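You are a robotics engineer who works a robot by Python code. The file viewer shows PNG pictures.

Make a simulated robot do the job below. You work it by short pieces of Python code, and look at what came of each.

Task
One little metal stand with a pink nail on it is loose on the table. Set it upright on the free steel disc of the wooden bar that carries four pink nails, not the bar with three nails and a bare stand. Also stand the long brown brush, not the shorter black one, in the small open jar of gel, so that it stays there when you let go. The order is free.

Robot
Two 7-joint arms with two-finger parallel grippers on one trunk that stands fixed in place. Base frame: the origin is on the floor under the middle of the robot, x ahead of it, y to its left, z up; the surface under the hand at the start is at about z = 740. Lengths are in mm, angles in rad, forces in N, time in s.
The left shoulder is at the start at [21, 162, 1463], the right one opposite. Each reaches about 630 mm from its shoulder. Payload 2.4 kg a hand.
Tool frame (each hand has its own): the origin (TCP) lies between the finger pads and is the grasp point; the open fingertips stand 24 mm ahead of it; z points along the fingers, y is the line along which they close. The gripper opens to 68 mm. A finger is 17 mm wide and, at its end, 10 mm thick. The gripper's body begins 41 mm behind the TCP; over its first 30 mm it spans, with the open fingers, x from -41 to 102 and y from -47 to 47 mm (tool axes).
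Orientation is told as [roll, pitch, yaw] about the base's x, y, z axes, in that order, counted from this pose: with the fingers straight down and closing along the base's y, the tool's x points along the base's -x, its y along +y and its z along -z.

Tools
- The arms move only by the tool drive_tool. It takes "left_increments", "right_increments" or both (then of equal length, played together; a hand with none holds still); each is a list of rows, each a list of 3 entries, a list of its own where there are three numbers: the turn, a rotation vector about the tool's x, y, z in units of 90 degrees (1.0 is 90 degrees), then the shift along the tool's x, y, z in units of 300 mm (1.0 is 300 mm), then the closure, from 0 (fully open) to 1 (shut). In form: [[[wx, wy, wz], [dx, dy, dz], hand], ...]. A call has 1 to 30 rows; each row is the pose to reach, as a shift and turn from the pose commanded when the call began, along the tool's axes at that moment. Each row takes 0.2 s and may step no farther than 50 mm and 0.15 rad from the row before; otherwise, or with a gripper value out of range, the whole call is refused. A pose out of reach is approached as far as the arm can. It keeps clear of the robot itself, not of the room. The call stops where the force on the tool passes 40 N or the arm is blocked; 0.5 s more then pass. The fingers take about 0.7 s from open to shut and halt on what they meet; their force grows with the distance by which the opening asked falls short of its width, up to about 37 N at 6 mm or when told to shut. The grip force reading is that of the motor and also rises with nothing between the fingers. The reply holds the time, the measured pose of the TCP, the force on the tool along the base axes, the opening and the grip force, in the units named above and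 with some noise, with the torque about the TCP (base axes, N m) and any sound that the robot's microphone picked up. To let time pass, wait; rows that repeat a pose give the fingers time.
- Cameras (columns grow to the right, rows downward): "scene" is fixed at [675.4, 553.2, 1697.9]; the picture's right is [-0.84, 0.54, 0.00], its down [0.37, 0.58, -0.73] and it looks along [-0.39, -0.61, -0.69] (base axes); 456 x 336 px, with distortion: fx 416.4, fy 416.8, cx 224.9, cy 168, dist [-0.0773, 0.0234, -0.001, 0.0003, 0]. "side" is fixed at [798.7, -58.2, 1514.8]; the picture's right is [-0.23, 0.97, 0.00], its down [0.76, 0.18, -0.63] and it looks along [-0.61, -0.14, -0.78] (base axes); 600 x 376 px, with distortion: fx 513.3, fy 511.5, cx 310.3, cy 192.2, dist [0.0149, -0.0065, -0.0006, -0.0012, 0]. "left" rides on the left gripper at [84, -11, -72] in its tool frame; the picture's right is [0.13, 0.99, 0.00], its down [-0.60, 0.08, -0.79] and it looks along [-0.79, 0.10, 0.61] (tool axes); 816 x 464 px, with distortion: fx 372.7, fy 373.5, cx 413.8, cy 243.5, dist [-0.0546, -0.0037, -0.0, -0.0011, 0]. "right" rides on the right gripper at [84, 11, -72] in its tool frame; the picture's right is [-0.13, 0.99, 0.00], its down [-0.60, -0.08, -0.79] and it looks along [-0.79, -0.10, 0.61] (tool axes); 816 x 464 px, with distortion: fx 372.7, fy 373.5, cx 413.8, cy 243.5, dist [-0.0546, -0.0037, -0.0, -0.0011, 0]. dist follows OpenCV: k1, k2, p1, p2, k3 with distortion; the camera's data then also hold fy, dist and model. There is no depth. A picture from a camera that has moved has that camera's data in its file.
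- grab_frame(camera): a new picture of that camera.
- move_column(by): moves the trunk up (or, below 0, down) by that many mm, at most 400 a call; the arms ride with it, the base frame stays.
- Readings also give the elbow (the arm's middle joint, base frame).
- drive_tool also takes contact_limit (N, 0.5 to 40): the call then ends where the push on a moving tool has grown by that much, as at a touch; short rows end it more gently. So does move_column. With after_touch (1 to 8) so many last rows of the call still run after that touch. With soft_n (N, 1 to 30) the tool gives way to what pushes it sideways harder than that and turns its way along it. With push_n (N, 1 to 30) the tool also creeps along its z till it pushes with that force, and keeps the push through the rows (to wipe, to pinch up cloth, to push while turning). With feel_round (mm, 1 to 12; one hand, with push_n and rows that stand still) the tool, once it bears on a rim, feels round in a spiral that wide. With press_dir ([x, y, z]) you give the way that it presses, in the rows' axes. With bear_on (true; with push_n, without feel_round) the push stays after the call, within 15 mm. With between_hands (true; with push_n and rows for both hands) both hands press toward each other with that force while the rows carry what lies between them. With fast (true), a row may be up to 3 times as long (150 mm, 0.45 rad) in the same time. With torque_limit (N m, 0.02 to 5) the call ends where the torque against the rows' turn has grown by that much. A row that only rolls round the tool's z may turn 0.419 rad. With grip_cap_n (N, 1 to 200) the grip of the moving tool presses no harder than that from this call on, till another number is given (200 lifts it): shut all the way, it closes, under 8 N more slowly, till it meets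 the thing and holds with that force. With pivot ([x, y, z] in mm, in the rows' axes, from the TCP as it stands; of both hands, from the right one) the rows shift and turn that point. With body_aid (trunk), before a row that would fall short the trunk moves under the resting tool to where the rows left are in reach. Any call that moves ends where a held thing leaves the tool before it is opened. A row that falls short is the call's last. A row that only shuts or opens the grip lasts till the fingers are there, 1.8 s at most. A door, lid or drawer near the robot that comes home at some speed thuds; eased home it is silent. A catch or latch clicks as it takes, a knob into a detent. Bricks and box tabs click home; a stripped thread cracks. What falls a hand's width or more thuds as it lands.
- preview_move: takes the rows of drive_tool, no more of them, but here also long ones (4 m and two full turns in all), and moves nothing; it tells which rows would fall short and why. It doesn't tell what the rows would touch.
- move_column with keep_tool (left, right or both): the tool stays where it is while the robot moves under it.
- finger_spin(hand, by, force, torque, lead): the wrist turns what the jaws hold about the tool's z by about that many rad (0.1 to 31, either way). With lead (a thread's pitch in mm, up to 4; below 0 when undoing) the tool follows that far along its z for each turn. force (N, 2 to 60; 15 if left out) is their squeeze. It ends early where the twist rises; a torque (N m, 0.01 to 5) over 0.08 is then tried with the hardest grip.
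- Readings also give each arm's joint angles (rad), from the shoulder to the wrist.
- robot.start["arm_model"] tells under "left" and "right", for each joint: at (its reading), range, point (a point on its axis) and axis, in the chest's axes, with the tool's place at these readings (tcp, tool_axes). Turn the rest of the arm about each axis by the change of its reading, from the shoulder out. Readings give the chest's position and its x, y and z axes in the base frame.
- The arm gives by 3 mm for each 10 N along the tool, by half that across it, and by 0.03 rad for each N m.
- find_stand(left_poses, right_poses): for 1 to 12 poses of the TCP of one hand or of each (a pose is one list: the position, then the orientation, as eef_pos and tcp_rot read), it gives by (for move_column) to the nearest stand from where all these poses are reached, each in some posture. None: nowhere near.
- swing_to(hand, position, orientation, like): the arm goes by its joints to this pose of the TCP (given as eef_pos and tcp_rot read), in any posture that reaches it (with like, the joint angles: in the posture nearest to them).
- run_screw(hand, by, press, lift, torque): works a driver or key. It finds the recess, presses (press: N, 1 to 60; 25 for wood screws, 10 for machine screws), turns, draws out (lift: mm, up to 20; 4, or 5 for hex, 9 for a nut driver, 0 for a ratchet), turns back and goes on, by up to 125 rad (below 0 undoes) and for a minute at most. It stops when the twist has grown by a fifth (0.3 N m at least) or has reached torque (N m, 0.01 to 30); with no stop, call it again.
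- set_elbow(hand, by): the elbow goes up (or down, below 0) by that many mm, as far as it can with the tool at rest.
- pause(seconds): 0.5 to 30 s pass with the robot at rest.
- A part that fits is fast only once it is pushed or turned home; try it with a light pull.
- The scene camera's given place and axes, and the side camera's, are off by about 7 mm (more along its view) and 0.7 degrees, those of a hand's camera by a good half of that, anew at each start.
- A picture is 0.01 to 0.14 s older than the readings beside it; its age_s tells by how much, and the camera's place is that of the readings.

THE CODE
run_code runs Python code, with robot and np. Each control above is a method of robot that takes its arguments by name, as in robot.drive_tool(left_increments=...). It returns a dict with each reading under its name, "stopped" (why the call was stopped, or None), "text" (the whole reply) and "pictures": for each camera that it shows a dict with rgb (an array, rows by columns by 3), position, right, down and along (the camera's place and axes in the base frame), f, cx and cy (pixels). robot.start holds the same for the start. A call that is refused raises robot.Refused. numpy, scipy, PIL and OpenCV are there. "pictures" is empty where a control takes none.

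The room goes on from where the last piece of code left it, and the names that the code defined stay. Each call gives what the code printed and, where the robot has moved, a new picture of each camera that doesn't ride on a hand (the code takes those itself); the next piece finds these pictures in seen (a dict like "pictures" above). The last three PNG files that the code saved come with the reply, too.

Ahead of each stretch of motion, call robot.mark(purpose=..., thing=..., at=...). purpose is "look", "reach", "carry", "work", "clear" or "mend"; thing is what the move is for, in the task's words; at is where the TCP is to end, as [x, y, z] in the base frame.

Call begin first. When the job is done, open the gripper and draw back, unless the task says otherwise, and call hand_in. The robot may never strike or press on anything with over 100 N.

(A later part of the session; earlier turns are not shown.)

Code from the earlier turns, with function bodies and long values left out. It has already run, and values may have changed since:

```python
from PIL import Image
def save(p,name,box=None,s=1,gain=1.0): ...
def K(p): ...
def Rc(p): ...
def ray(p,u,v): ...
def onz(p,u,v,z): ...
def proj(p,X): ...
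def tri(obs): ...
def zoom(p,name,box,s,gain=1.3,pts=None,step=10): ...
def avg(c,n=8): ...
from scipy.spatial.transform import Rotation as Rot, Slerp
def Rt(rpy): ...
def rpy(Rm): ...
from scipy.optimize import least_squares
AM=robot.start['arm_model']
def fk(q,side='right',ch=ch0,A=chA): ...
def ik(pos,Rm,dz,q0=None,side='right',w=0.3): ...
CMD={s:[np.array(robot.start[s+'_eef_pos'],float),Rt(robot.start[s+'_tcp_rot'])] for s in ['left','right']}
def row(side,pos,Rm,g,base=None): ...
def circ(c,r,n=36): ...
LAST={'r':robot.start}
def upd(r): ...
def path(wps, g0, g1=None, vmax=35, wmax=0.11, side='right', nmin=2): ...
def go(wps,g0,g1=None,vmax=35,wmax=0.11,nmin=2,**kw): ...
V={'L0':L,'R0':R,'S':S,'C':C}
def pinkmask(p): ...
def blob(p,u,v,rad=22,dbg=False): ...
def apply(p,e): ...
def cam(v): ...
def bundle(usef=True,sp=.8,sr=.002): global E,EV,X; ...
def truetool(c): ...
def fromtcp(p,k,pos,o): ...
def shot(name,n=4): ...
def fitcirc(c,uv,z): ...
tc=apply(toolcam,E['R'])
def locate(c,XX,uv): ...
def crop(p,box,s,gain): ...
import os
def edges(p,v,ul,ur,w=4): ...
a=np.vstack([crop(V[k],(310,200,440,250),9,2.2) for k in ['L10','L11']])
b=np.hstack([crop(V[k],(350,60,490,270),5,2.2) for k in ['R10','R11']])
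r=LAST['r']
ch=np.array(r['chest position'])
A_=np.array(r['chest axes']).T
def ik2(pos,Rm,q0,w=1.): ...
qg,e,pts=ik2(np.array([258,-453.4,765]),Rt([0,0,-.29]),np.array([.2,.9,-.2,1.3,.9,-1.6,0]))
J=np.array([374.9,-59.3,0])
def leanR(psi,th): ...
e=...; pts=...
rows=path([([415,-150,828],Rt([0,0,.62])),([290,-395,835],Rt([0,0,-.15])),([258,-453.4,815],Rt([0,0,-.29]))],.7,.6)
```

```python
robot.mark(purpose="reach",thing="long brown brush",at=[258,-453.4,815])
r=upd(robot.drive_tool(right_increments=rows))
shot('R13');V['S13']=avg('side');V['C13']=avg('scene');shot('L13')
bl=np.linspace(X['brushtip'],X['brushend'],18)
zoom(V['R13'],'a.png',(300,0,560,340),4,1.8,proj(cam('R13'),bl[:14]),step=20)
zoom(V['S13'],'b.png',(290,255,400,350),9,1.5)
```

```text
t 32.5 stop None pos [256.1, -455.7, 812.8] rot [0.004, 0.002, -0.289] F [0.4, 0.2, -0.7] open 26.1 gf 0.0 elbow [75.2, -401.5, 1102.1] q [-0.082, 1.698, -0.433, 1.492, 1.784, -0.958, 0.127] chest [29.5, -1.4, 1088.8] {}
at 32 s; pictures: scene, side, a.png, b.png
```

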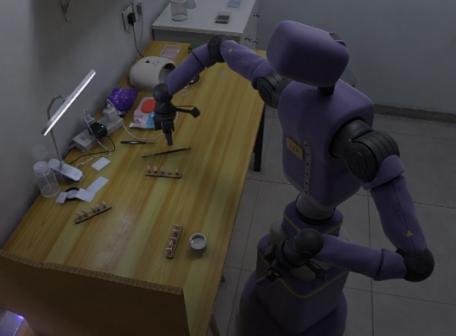

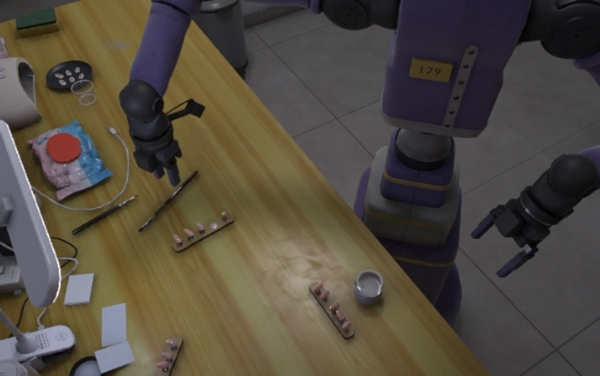

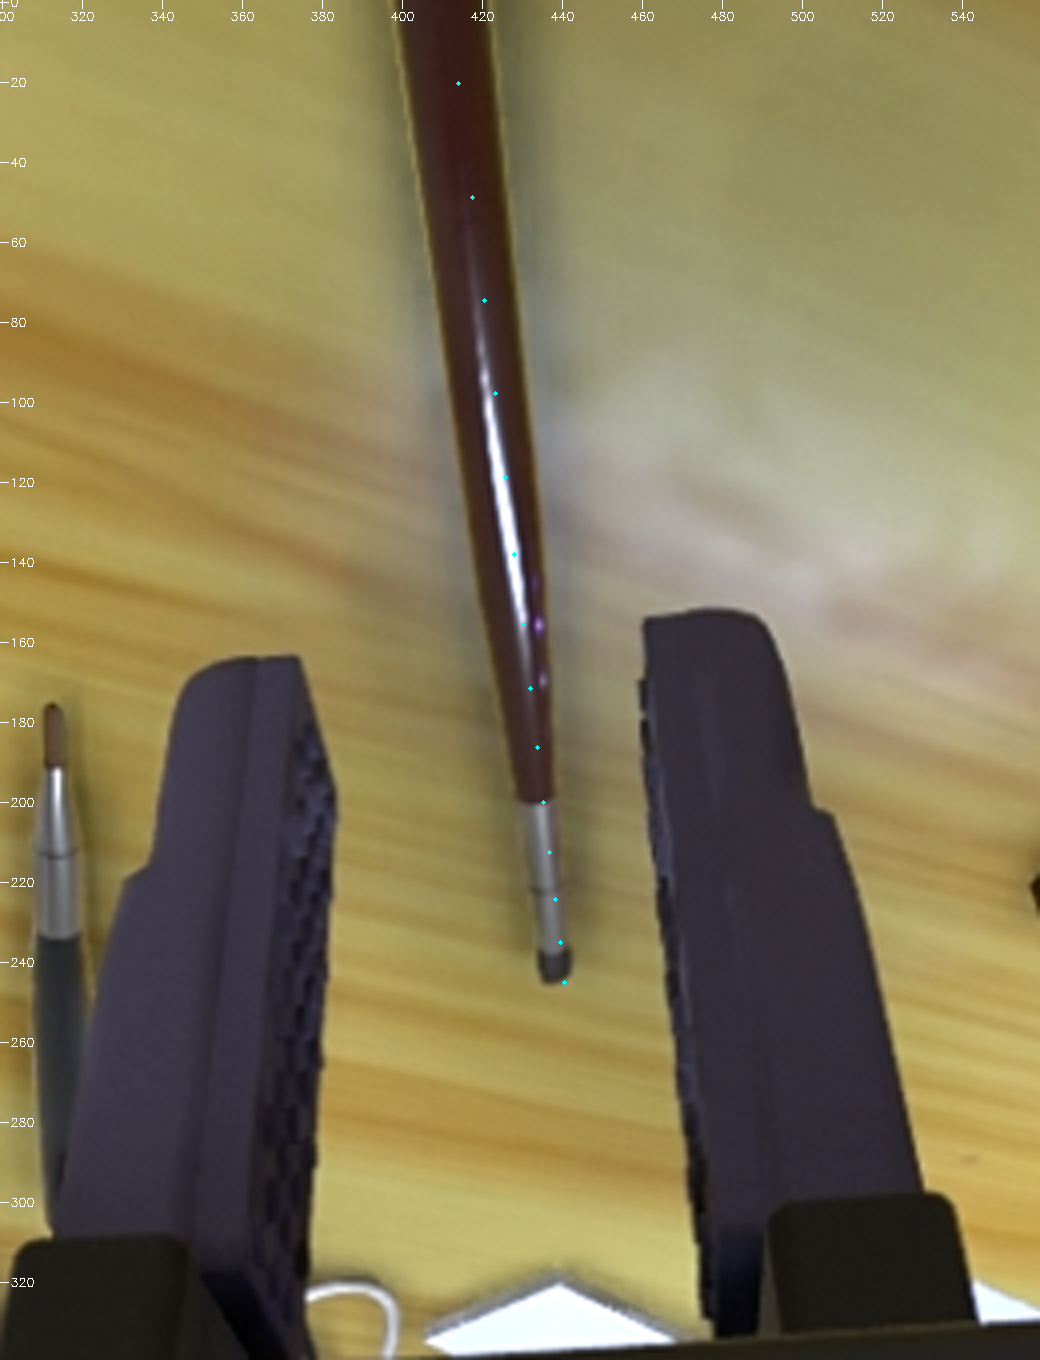

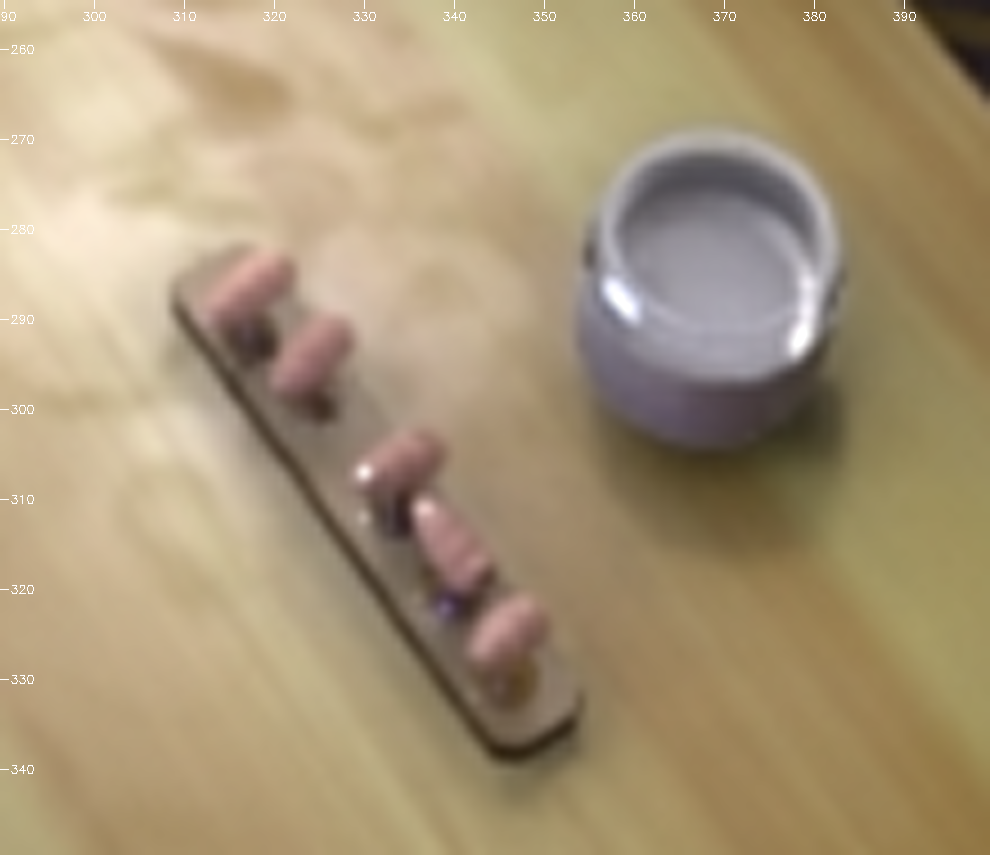

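```python
for a,b,v in [(398,422.5,2),(411.5,431.5,100),(419,435.5,140),(428.3,438.3,199),(434,442,242)]:
    A=onz(tc,a,v,69.3);B=onz(tc,b,v,69.3);print((A+B)/2,B[1]-A[1])
print(onz(tc,438,245.3,69.3))
off=(onz(tc,411.5,100,69.3)+onz(tc,431.5,100,69.3))/2
p,Rm=CMD['right'];tgt=p+Rm@np.array([0,off[1],0]);tgt[2]=765
robot.mark(purpose="reach",thing="long brown brush",at=list(tgt))
# measured pose lies ~2 mm under the commanded one: plan from their mean
CMD['right'][0]=(p+np.array([258,-453.4,815]))/2
r=go([(tgt,Rt([0,0,-.29]))],0.6,0.68,vmax=5,contact_limit=2.5)
shot('R14')
zoom(V['R14'],'a.png',(300,0,560,340),4,1.8,proj(tc,[[x,0,21.3] for x in range(-100,50,10)]),step=20)
zoom(shot('L14'),'b.png',(90,190,230,270),9,2.2)
```

```text
[37.42  2.   69.3 ] 8.126997011838096
[ 0.53  1.59 69.3 ] 8.090781262289571
[-19.55   1.92  69.3 ] 7.346905603213511
[-57.57   1.32  69.3 ] 5.238861047058568
[-95.     0.94  69.3 ] 4.81861412825053
[-98.32   0.69  69.3 ]
t 35.2 stop None pos [255.7, -454.3, 764.5] rot [0.003, -0.005, -0.289] F [-0.2, 0.6, 0.3] open 23.2 gf 0.0 elbow [62.7, -397.1, 1043.4] q [-0.017, 1.421, -0.358, 1.382, 1.506, -1.056, 0.134] chest [29.5, -1.4, 1088.8] {}
at 35 s; pictures: scene, side, a.png, b.png
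```

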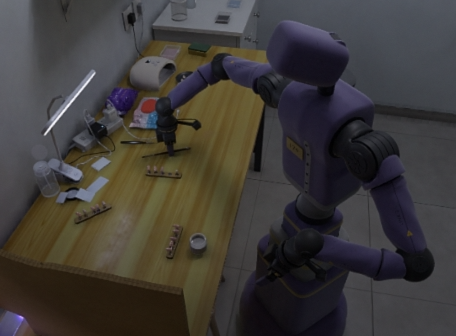

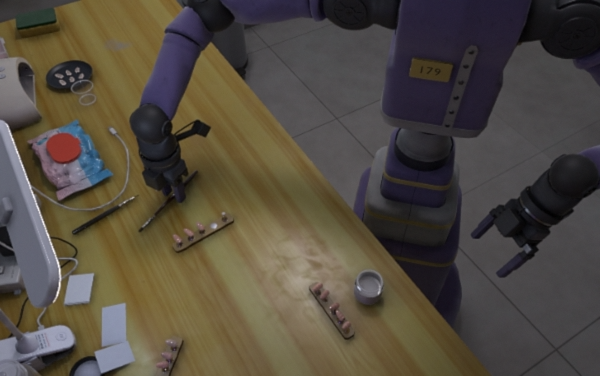

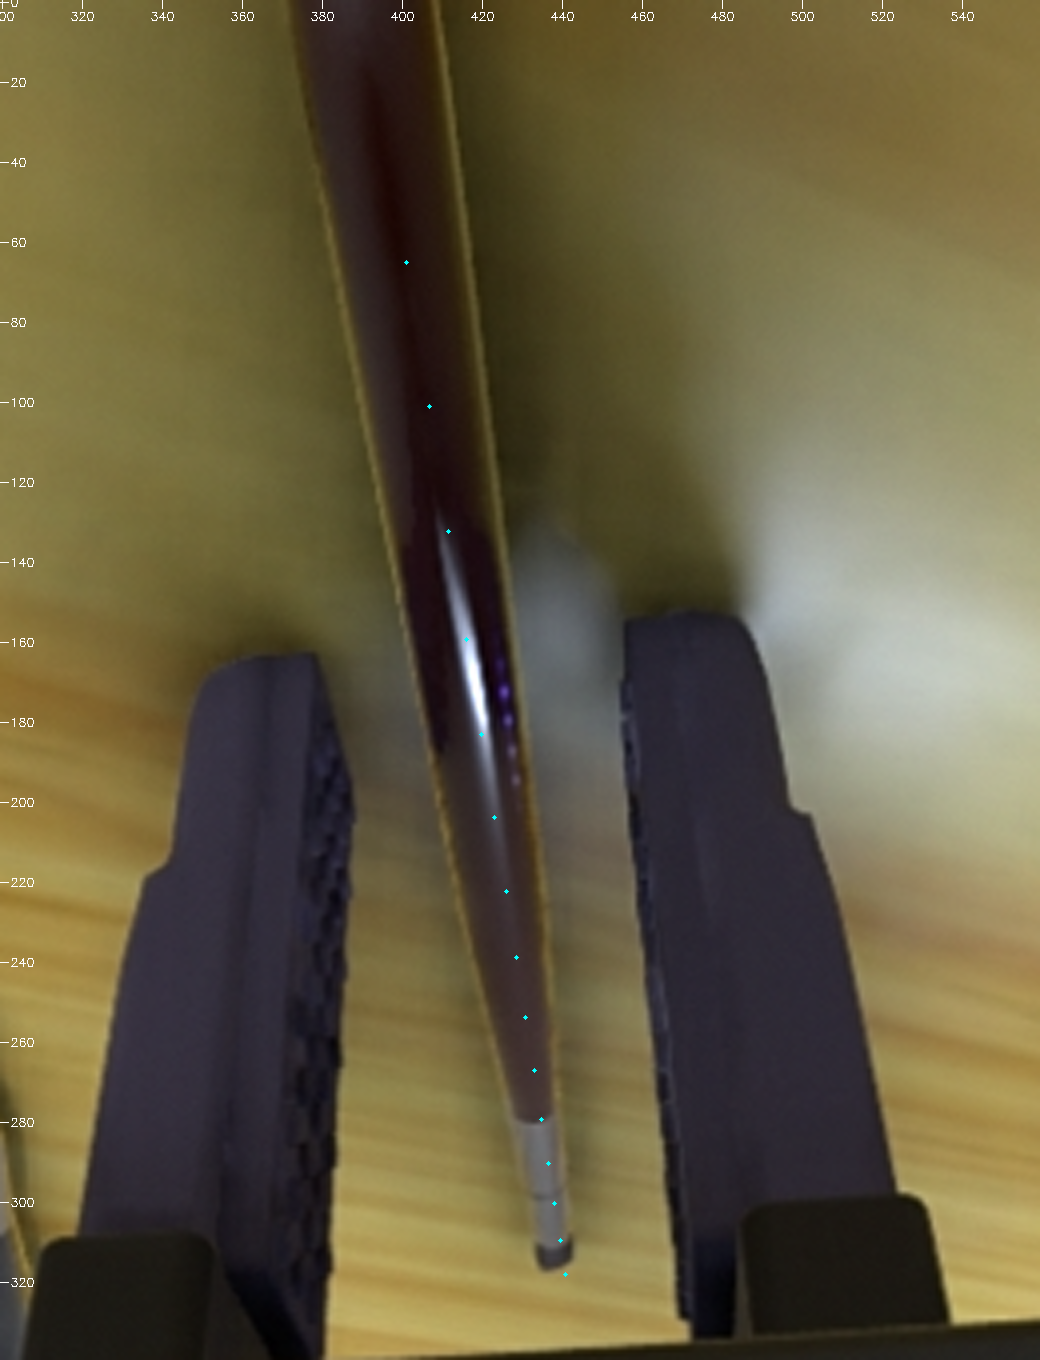

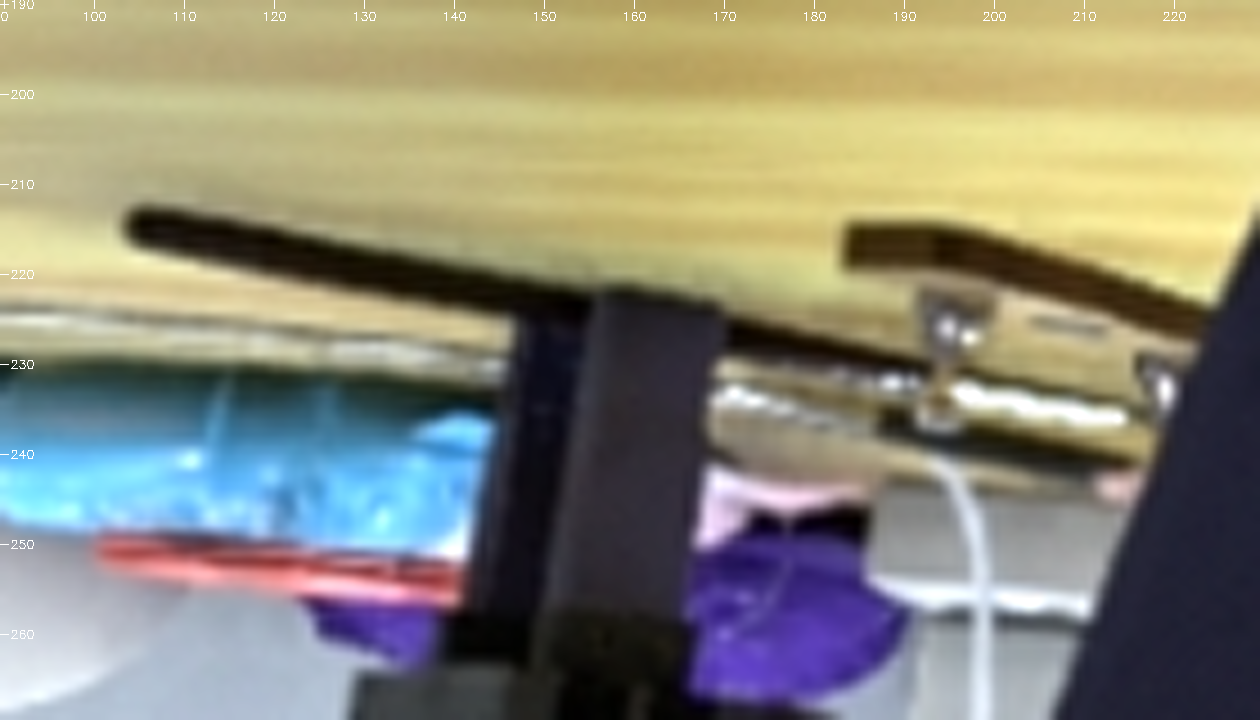

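```python
robot.mark(purpose="reach",thing="long brown brush",at=list(tgt))
r=upd(robot.drive_tool(right_increments=[[[0,0,0],[0,0,0],1.0]],grip_cap_n=18))
shot('R15')
if 4<r['right_opening']<9.5:
    robot.mark(purpose="carry",thing="long brown brush, to the small open jar of gel",at=[258,-448,812])
    r=go([([258,-448,812],Rt([0,0,-.29]))],1.0,vmax=15)
shot('R16');shot('L16');V['S16']=avg('side');V['C16']=avg('scene')
b=np.hstack([crop(V[k],(340,0,520,340),4,2) for k in ['R15','R16']]);os.remove('tmp.png');Image.fromarray(b).save('a.png')
p,Rm=CMD['right'];bp=[p+Rm@np.array([x,0,21]) for x in (-98.5,-58,0,71)]
zoom(V['L16'],'b.png',(80,210,230,290),8,2.2,proj(cam('L5'),bp))
zoom(V['S16'],'c.png',(110,130,220,230),9,1.6,proj(cam('S'),bp))
```

```text
t 36.8 stop None pos [255.7, -453.8, 764.3] rot [0.003, -0.005, -0.289] F [0.1, 0.6, 0.3] open 6.8 gf 29.5 elbow [66.0, -394.1, 1039.2] q [-0.016, 1.419, -0.358, 1.382, 1.504, -1.058, 0.134] chest [29.4, -1.4, 1088.8] {}
t 38.2 stop None pos [258.7, -447.3, 811.0] rot [-0.007, -0.004, -0.29] F [-0.1, -0.6, 0.1] open 6.8 gf 29.5 elbow [74.0, -399.5, 1100.3] q [-0.094, 1.702, -0.419, 1.541, 1.742, -0.949, 0.192] chest [29.5, -1.3, 1088.8] {}
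at 38 s; pictures: scene, side, a.png, b.png, c.png
```

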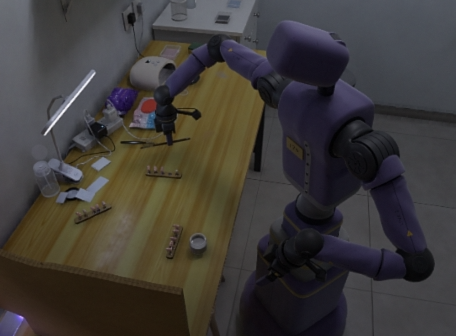

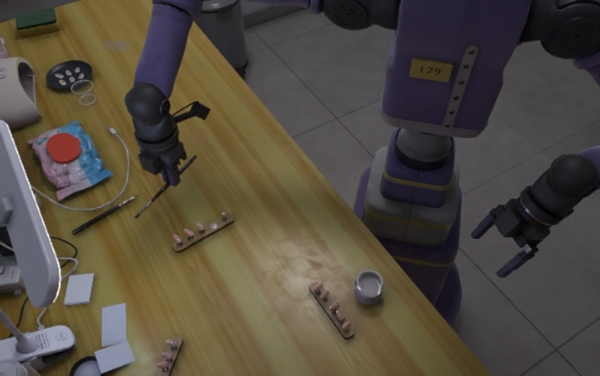

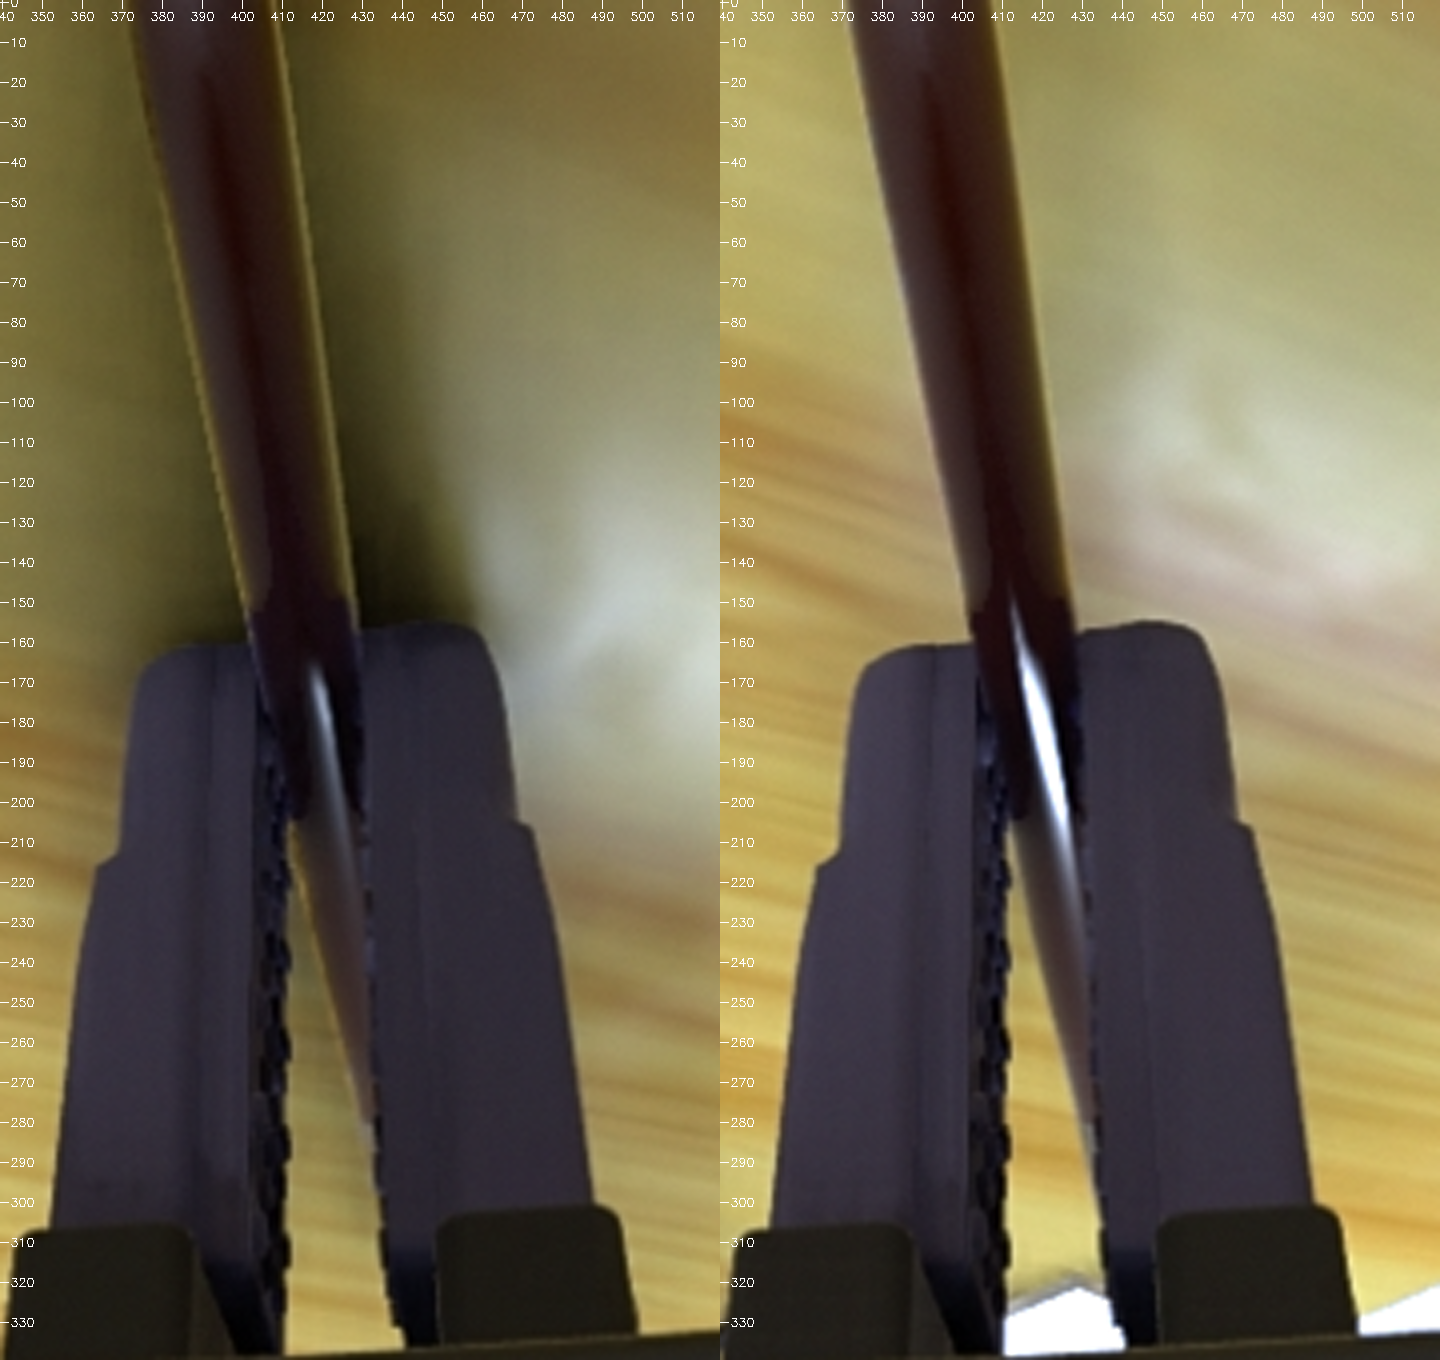

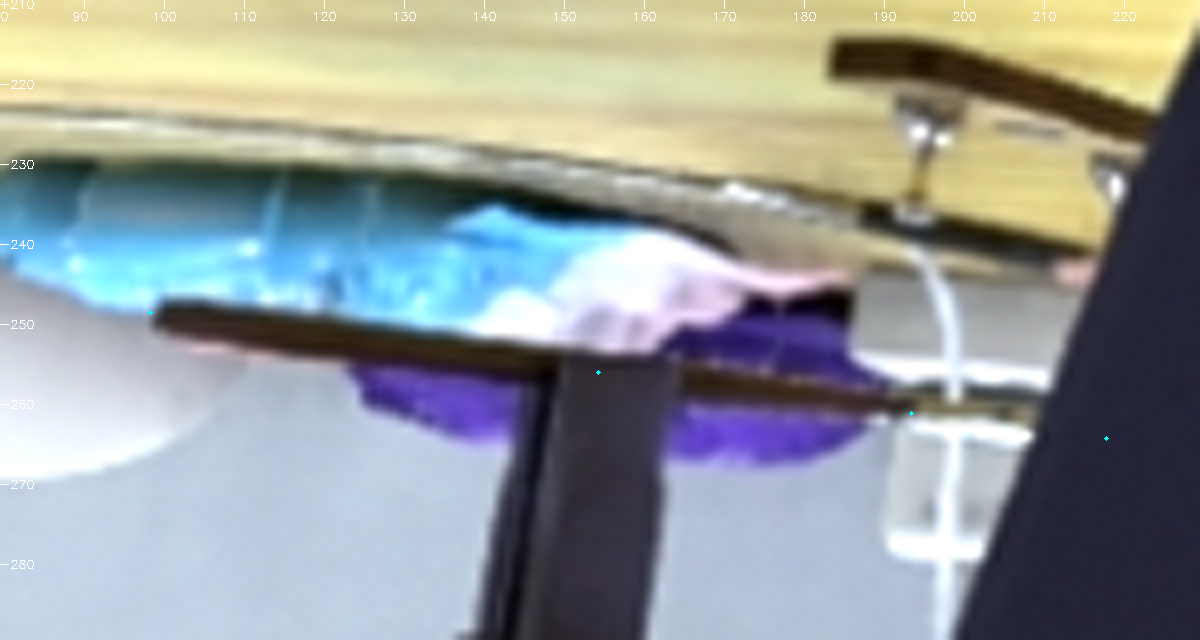

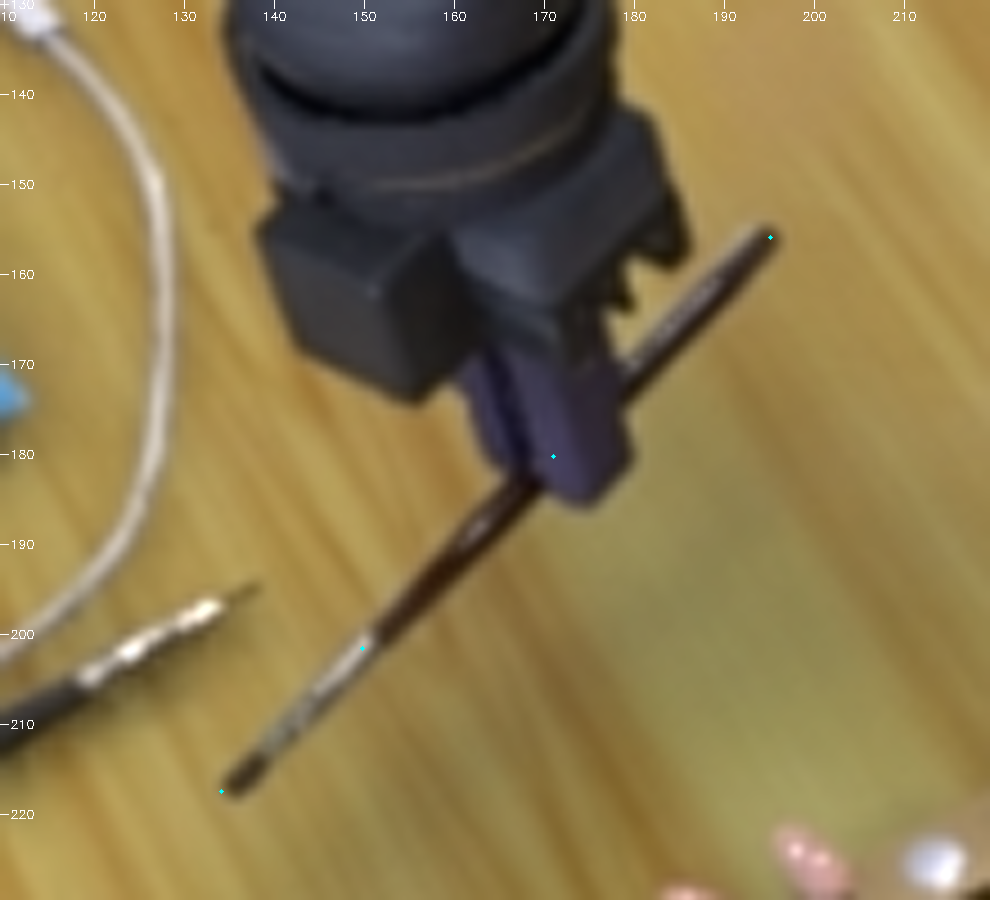

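```python
TIP=np.array([-98,0,21.5]);END=np.array([71,0,20.7])
ps=np.radians(48);h=np.array([np.cos(ps),np.sin(ps),0]);RF=leanR(ps,np.radians(37))
pf=J+[0,0,794]-RF@TIP
sl=Slerp([0,1],Rot.from_matrix([CMD['right'][1],RF]))
wps=[([335,-275,868],sl(.45).as_matrix()),([392,-85,897],sl(.88).as_matrix()),(pf,RF)]
rows=path(wps,1.0,vmax=30,wmax=0.105)
print(len(rows),pf,robot.preview_move(right_increments=rows)['text'])
p0,R_0=CMD['right']
for w in rows:
    Rm=R_0@Rot.from_rotvec(np.array(w[0])*np.pi/2).as_matrix();p=p0+R_0@np.array(w[1])*300
    print(p,p+Rm@TIP,p+Rm@END,p+Rm@[0,0,-166])
```

```text
24 [402.87 -28.23 885.21] every row is in reach
[ 263.08 -439.02  814.64] [ 355.59 -470.7   792.17] [ 195.89 -415.45  794.65] [ 263.87 -441.82  980.61]
[ 268.31 -428.94  818.95] [ 358.87 -464.69  794.73] [ 202.29 -401.34  800.26] [ 270.16 -436.74  984.76]
[ 274.26 -417.17  823.82] [ 362.3  -457.42  797.45] [ 209.87 -385.04  806.77] [ 277.02 -430.79  989.23]
[ 280.82 -403.81  829.12] [ 365.71 -448.81  800.21] [ 218.59 -366.8   814.06] [ 284.19 -423.98  993.85]
[ 287.89 -388.97  834.74] [ 368.93 -438.81  802.87] [ 228.42 -346.89  822.05] [ 291.4  -416.31  998.43]
[ 295.35 -372.76  840.53] [ 371.83 -427.32  805.33] [ 239.27 -325.58  830.58] [ 298.4  -407.75 1002.78]
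[ 303.08 -355.3   846.39] [ 374.3  -414.3   807.48] [ 251.08 -303.17  839.54] [ 304.97 -398.26 1006.72]
[ 310.99 -336.73  852.17] [ 376.26 -399.69  809.25] [ 263.71 -279.96  848.74] [ 310.92 -387.78 1010.12]
[ 318.95 -317.19  857.74] [ 377.68 -383.47  810.57] [ 277.03 -256.27  858.03] [ 316.09 -376.28 1012.84]
[ 326.89 -296.84  863.  ] [ 378.55 -365.64  811.39] [ 290.89 -232.37  867.21] [ 320.37 -363.71 1014.79]
[ 334.7  -275.83  867.82] [ 378.92 -346.27  811.71] [ 305.07 -208.57  876.12] [ 323.68 -350.04 1015.9 ]
[ 342.4  -254.22  872.51] [ 378.93 -325.34  811.9 ] [ 319.5  -185.01  884.95] [ 326.11 -335.15 1016.53]
[ 350.01 -232.12  877.33] [ 378.76 -302.93  812.33] [ 334.03 -161.84  893.9 ] [ 327.77 -318.99 1017.03]
[ 357.39 -209.76  882.03] [ 378.45 -279.29  812.83] [ 348.41 -139.3   902.62] [ 328.67 -301.7  1017.23]
[ 364.44 -187.41  886.36] [ 378.04 -254.75  813.24] [ 362.37 -117.64  910.79] [ 328.86 -283.45 1017.  ]
[ 371.07 -165.34  890.12] [ 377.58 -229.69  813.41] [375.68 -97.05 918.13] [ 328.4  -264.51 1016.22]
[ 377.19 -143.82  893.14] [ 377.1  -204.5   813.24] [388.14 -77.71 924.43] [ 327.38 -245.15 1014.82]
[ 382.74 -123.11  895.31] [ 376.65 -179.63  812.63] [399.56 -59.75 929.53] [ 325.92 -225.7  1012.79]
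[ 387.67 -103.48  896.59] [ 376.24 -155.5   811.56] [409.84 -43.27 933.37] [ 324.12 -206.53 1010.15]
[391.96 -85.17 897.  ] [ 375.88 -132.55  810.04] [418.88 -28.37 935.96] [ 322.11 -188.02 1007.  ]
[395.57 -68.25 895.47] [ 375.53 -111.04  806.96] [426.61 -14.92 936.24] [ 319.96 -170.36 1002.29]
[398.53 -52.88 892.11] [375.21 -91.31 802.42] [433.06  -2.95 934.35] [ 317.81 -153.92  996.19]
[400.94 -39.44 888.41] [375.   -73.91 797.83] [438.34   7.35 931.79] [ 315.84 -139.22  990.17]
[402.87 -28.23 885.21] [374.9 -59.3 794. ] [442.53  15.81 929.45] [ 314.17 -126.75  985.11]
at 38 s; pictures: scene, side
```

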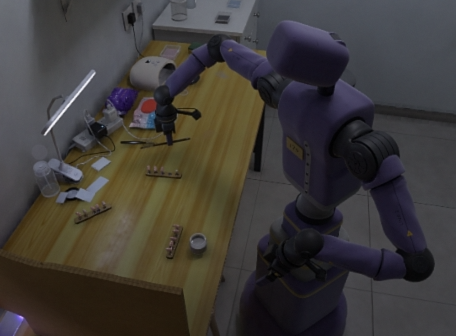

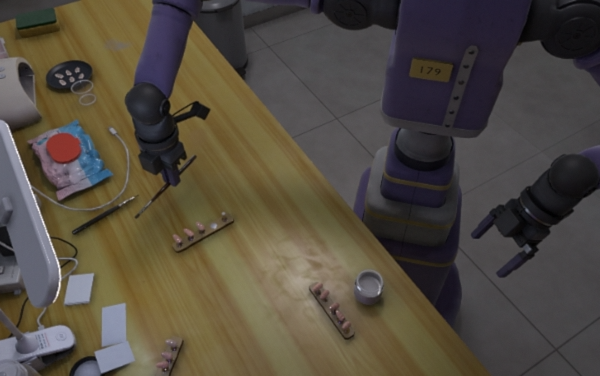

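```python
robot.mark(purpose="carry",thing="long brown brush, to the small open jar of gel",at=list(pf))
r=upd(robot.drive_tool(right_increments=rows))
def look(n):
    shot('R%d'%n);shot('L%d'%n);V['S%d'%n]=avg('side');V['C%d'%n]=avg('scene')
    p,Rm=CMD['right'];bp=[p+Rm@x for x in (TIP,[-58,0,21.3],[0,0,21],END)]+[X['jar']]
    print('tip',bp[0])
    zoom(V['L%d'%n],'a.png',(310,175,470,350),6,2.2,proj(cam('L5'),bp))
    zoom(V['S%d'%n],'b.png',(335,235,445,315),10,1.6,proj(cam('S'),bp))
    zoom(V['C%d'%n],'c.png',(165,200,225,265),12,2,proj(cam('C'),bp))
    a=np.array(Image.open('c.png'));b=crop(V['R%d'%n],(300,90,560,350),3,2);os.remove('tmp.png');Image.fromarray(np.hstack([a,b])).save('c.png')
look(17)
```

```text
t 43.5 stop None pos [404.6, -26.6, 888.6] rot [-0.016, 0.919, -2.315] F [0.0, -0.2, 0.2] open 6.8 gf 29.2 elbow [149.6, -229.8, 882.2] q [0.463, 0.328, -0.407, 2.047, 0.709, -1.283, 2.971] chest [32.4, 1.1, 1087.9] {}
tip [375.65 -57.53 797.65]
at 44 s; pictures: scene, side, a.png, b.png, c.png
```

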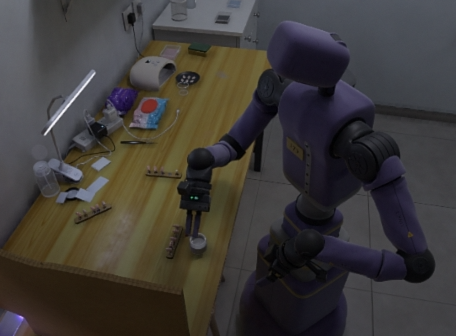

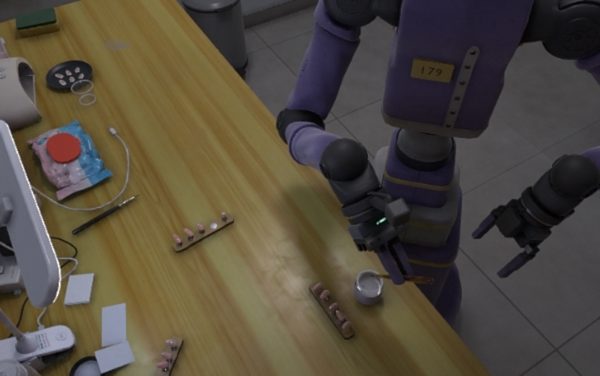

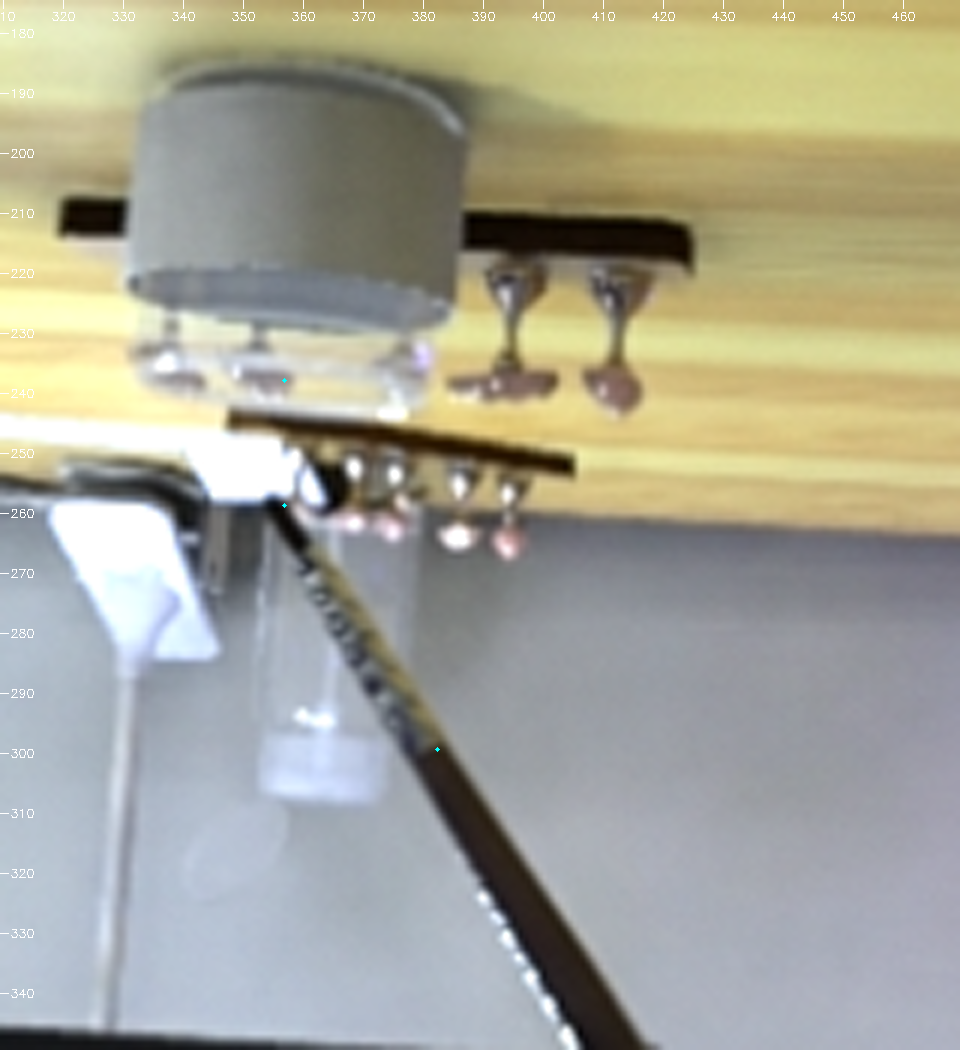

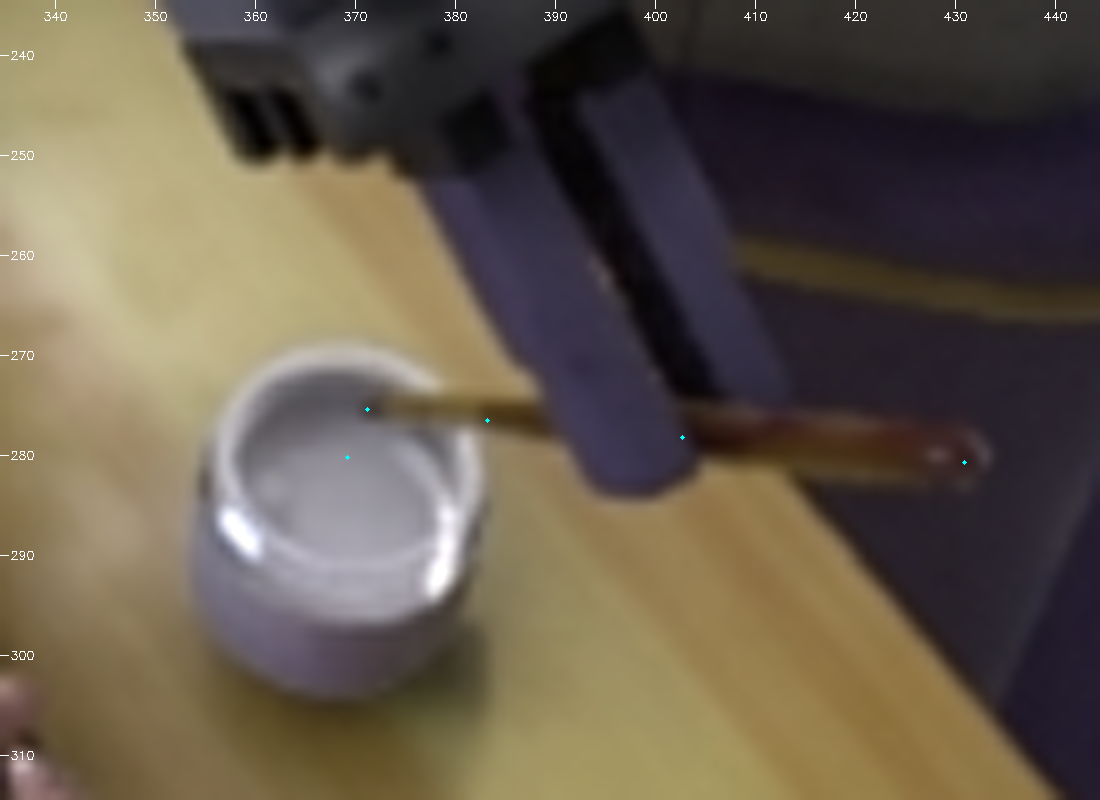

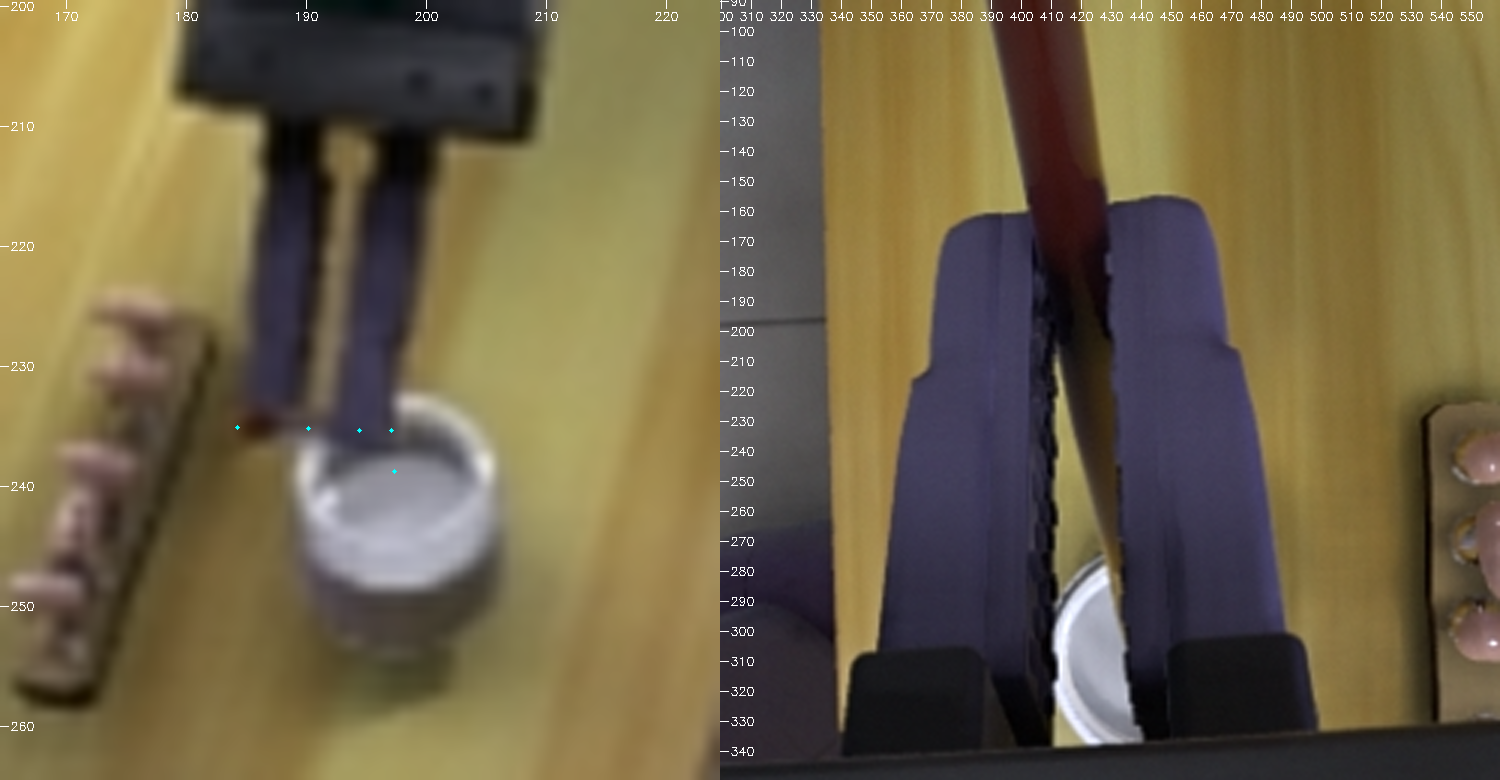

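```python
t,e=tri([(cam('L5'),354.5,257.3),(cam('S'),370.8,275.1)]);n_=np.array([-h[1],h[0],0]);print(t,e,(t-J)@h,(t-J)@n_)
p,Rm=CMD['right']
w1=p+(J-6*h+[0,0,772]-t);w2=p+(J-12*h+[0,0,753]-t)
rows=path([(w1,Rm),(w2,Rm)],1.0,vmax=4)
pv=robot.preview_move(right_increments=rows)['text'];print(len(rows),pv)
if 'every row' in pv:
    robot.mark(purpose="carry",thing="long brown brush, into the jar of gel",at=list(w2))
    r=upd(robot.drive_tool(right_increments=rows,contact_limit=1.5));print(r['right_ft_torque'])
    look(18)
```

```text
[374.15 -58.56 796.5 ] [0.4, 0.4] 0.050426959904399535 1.054055407971827
14 every row is in reach
t 47.5 stop None pos [396.3, -38.6, 845.1] rot [-0.008, 0.927, -2.31] F [0.3, -0.9, -0.6] open 6.8 gf 29.9 elbow [108.7, -190.1, 855.4] q [0.26, 0.14, -0.204, 1.991, 0.649, -1.283, 2.649] chest [32.3, 0.2, 1088.9] {}
[0.03, 0.01, 0.01]
tip [368.13 -69.25 753.81]
at 47 s; pictures: scene, side, a.png, b.png, c.png
```

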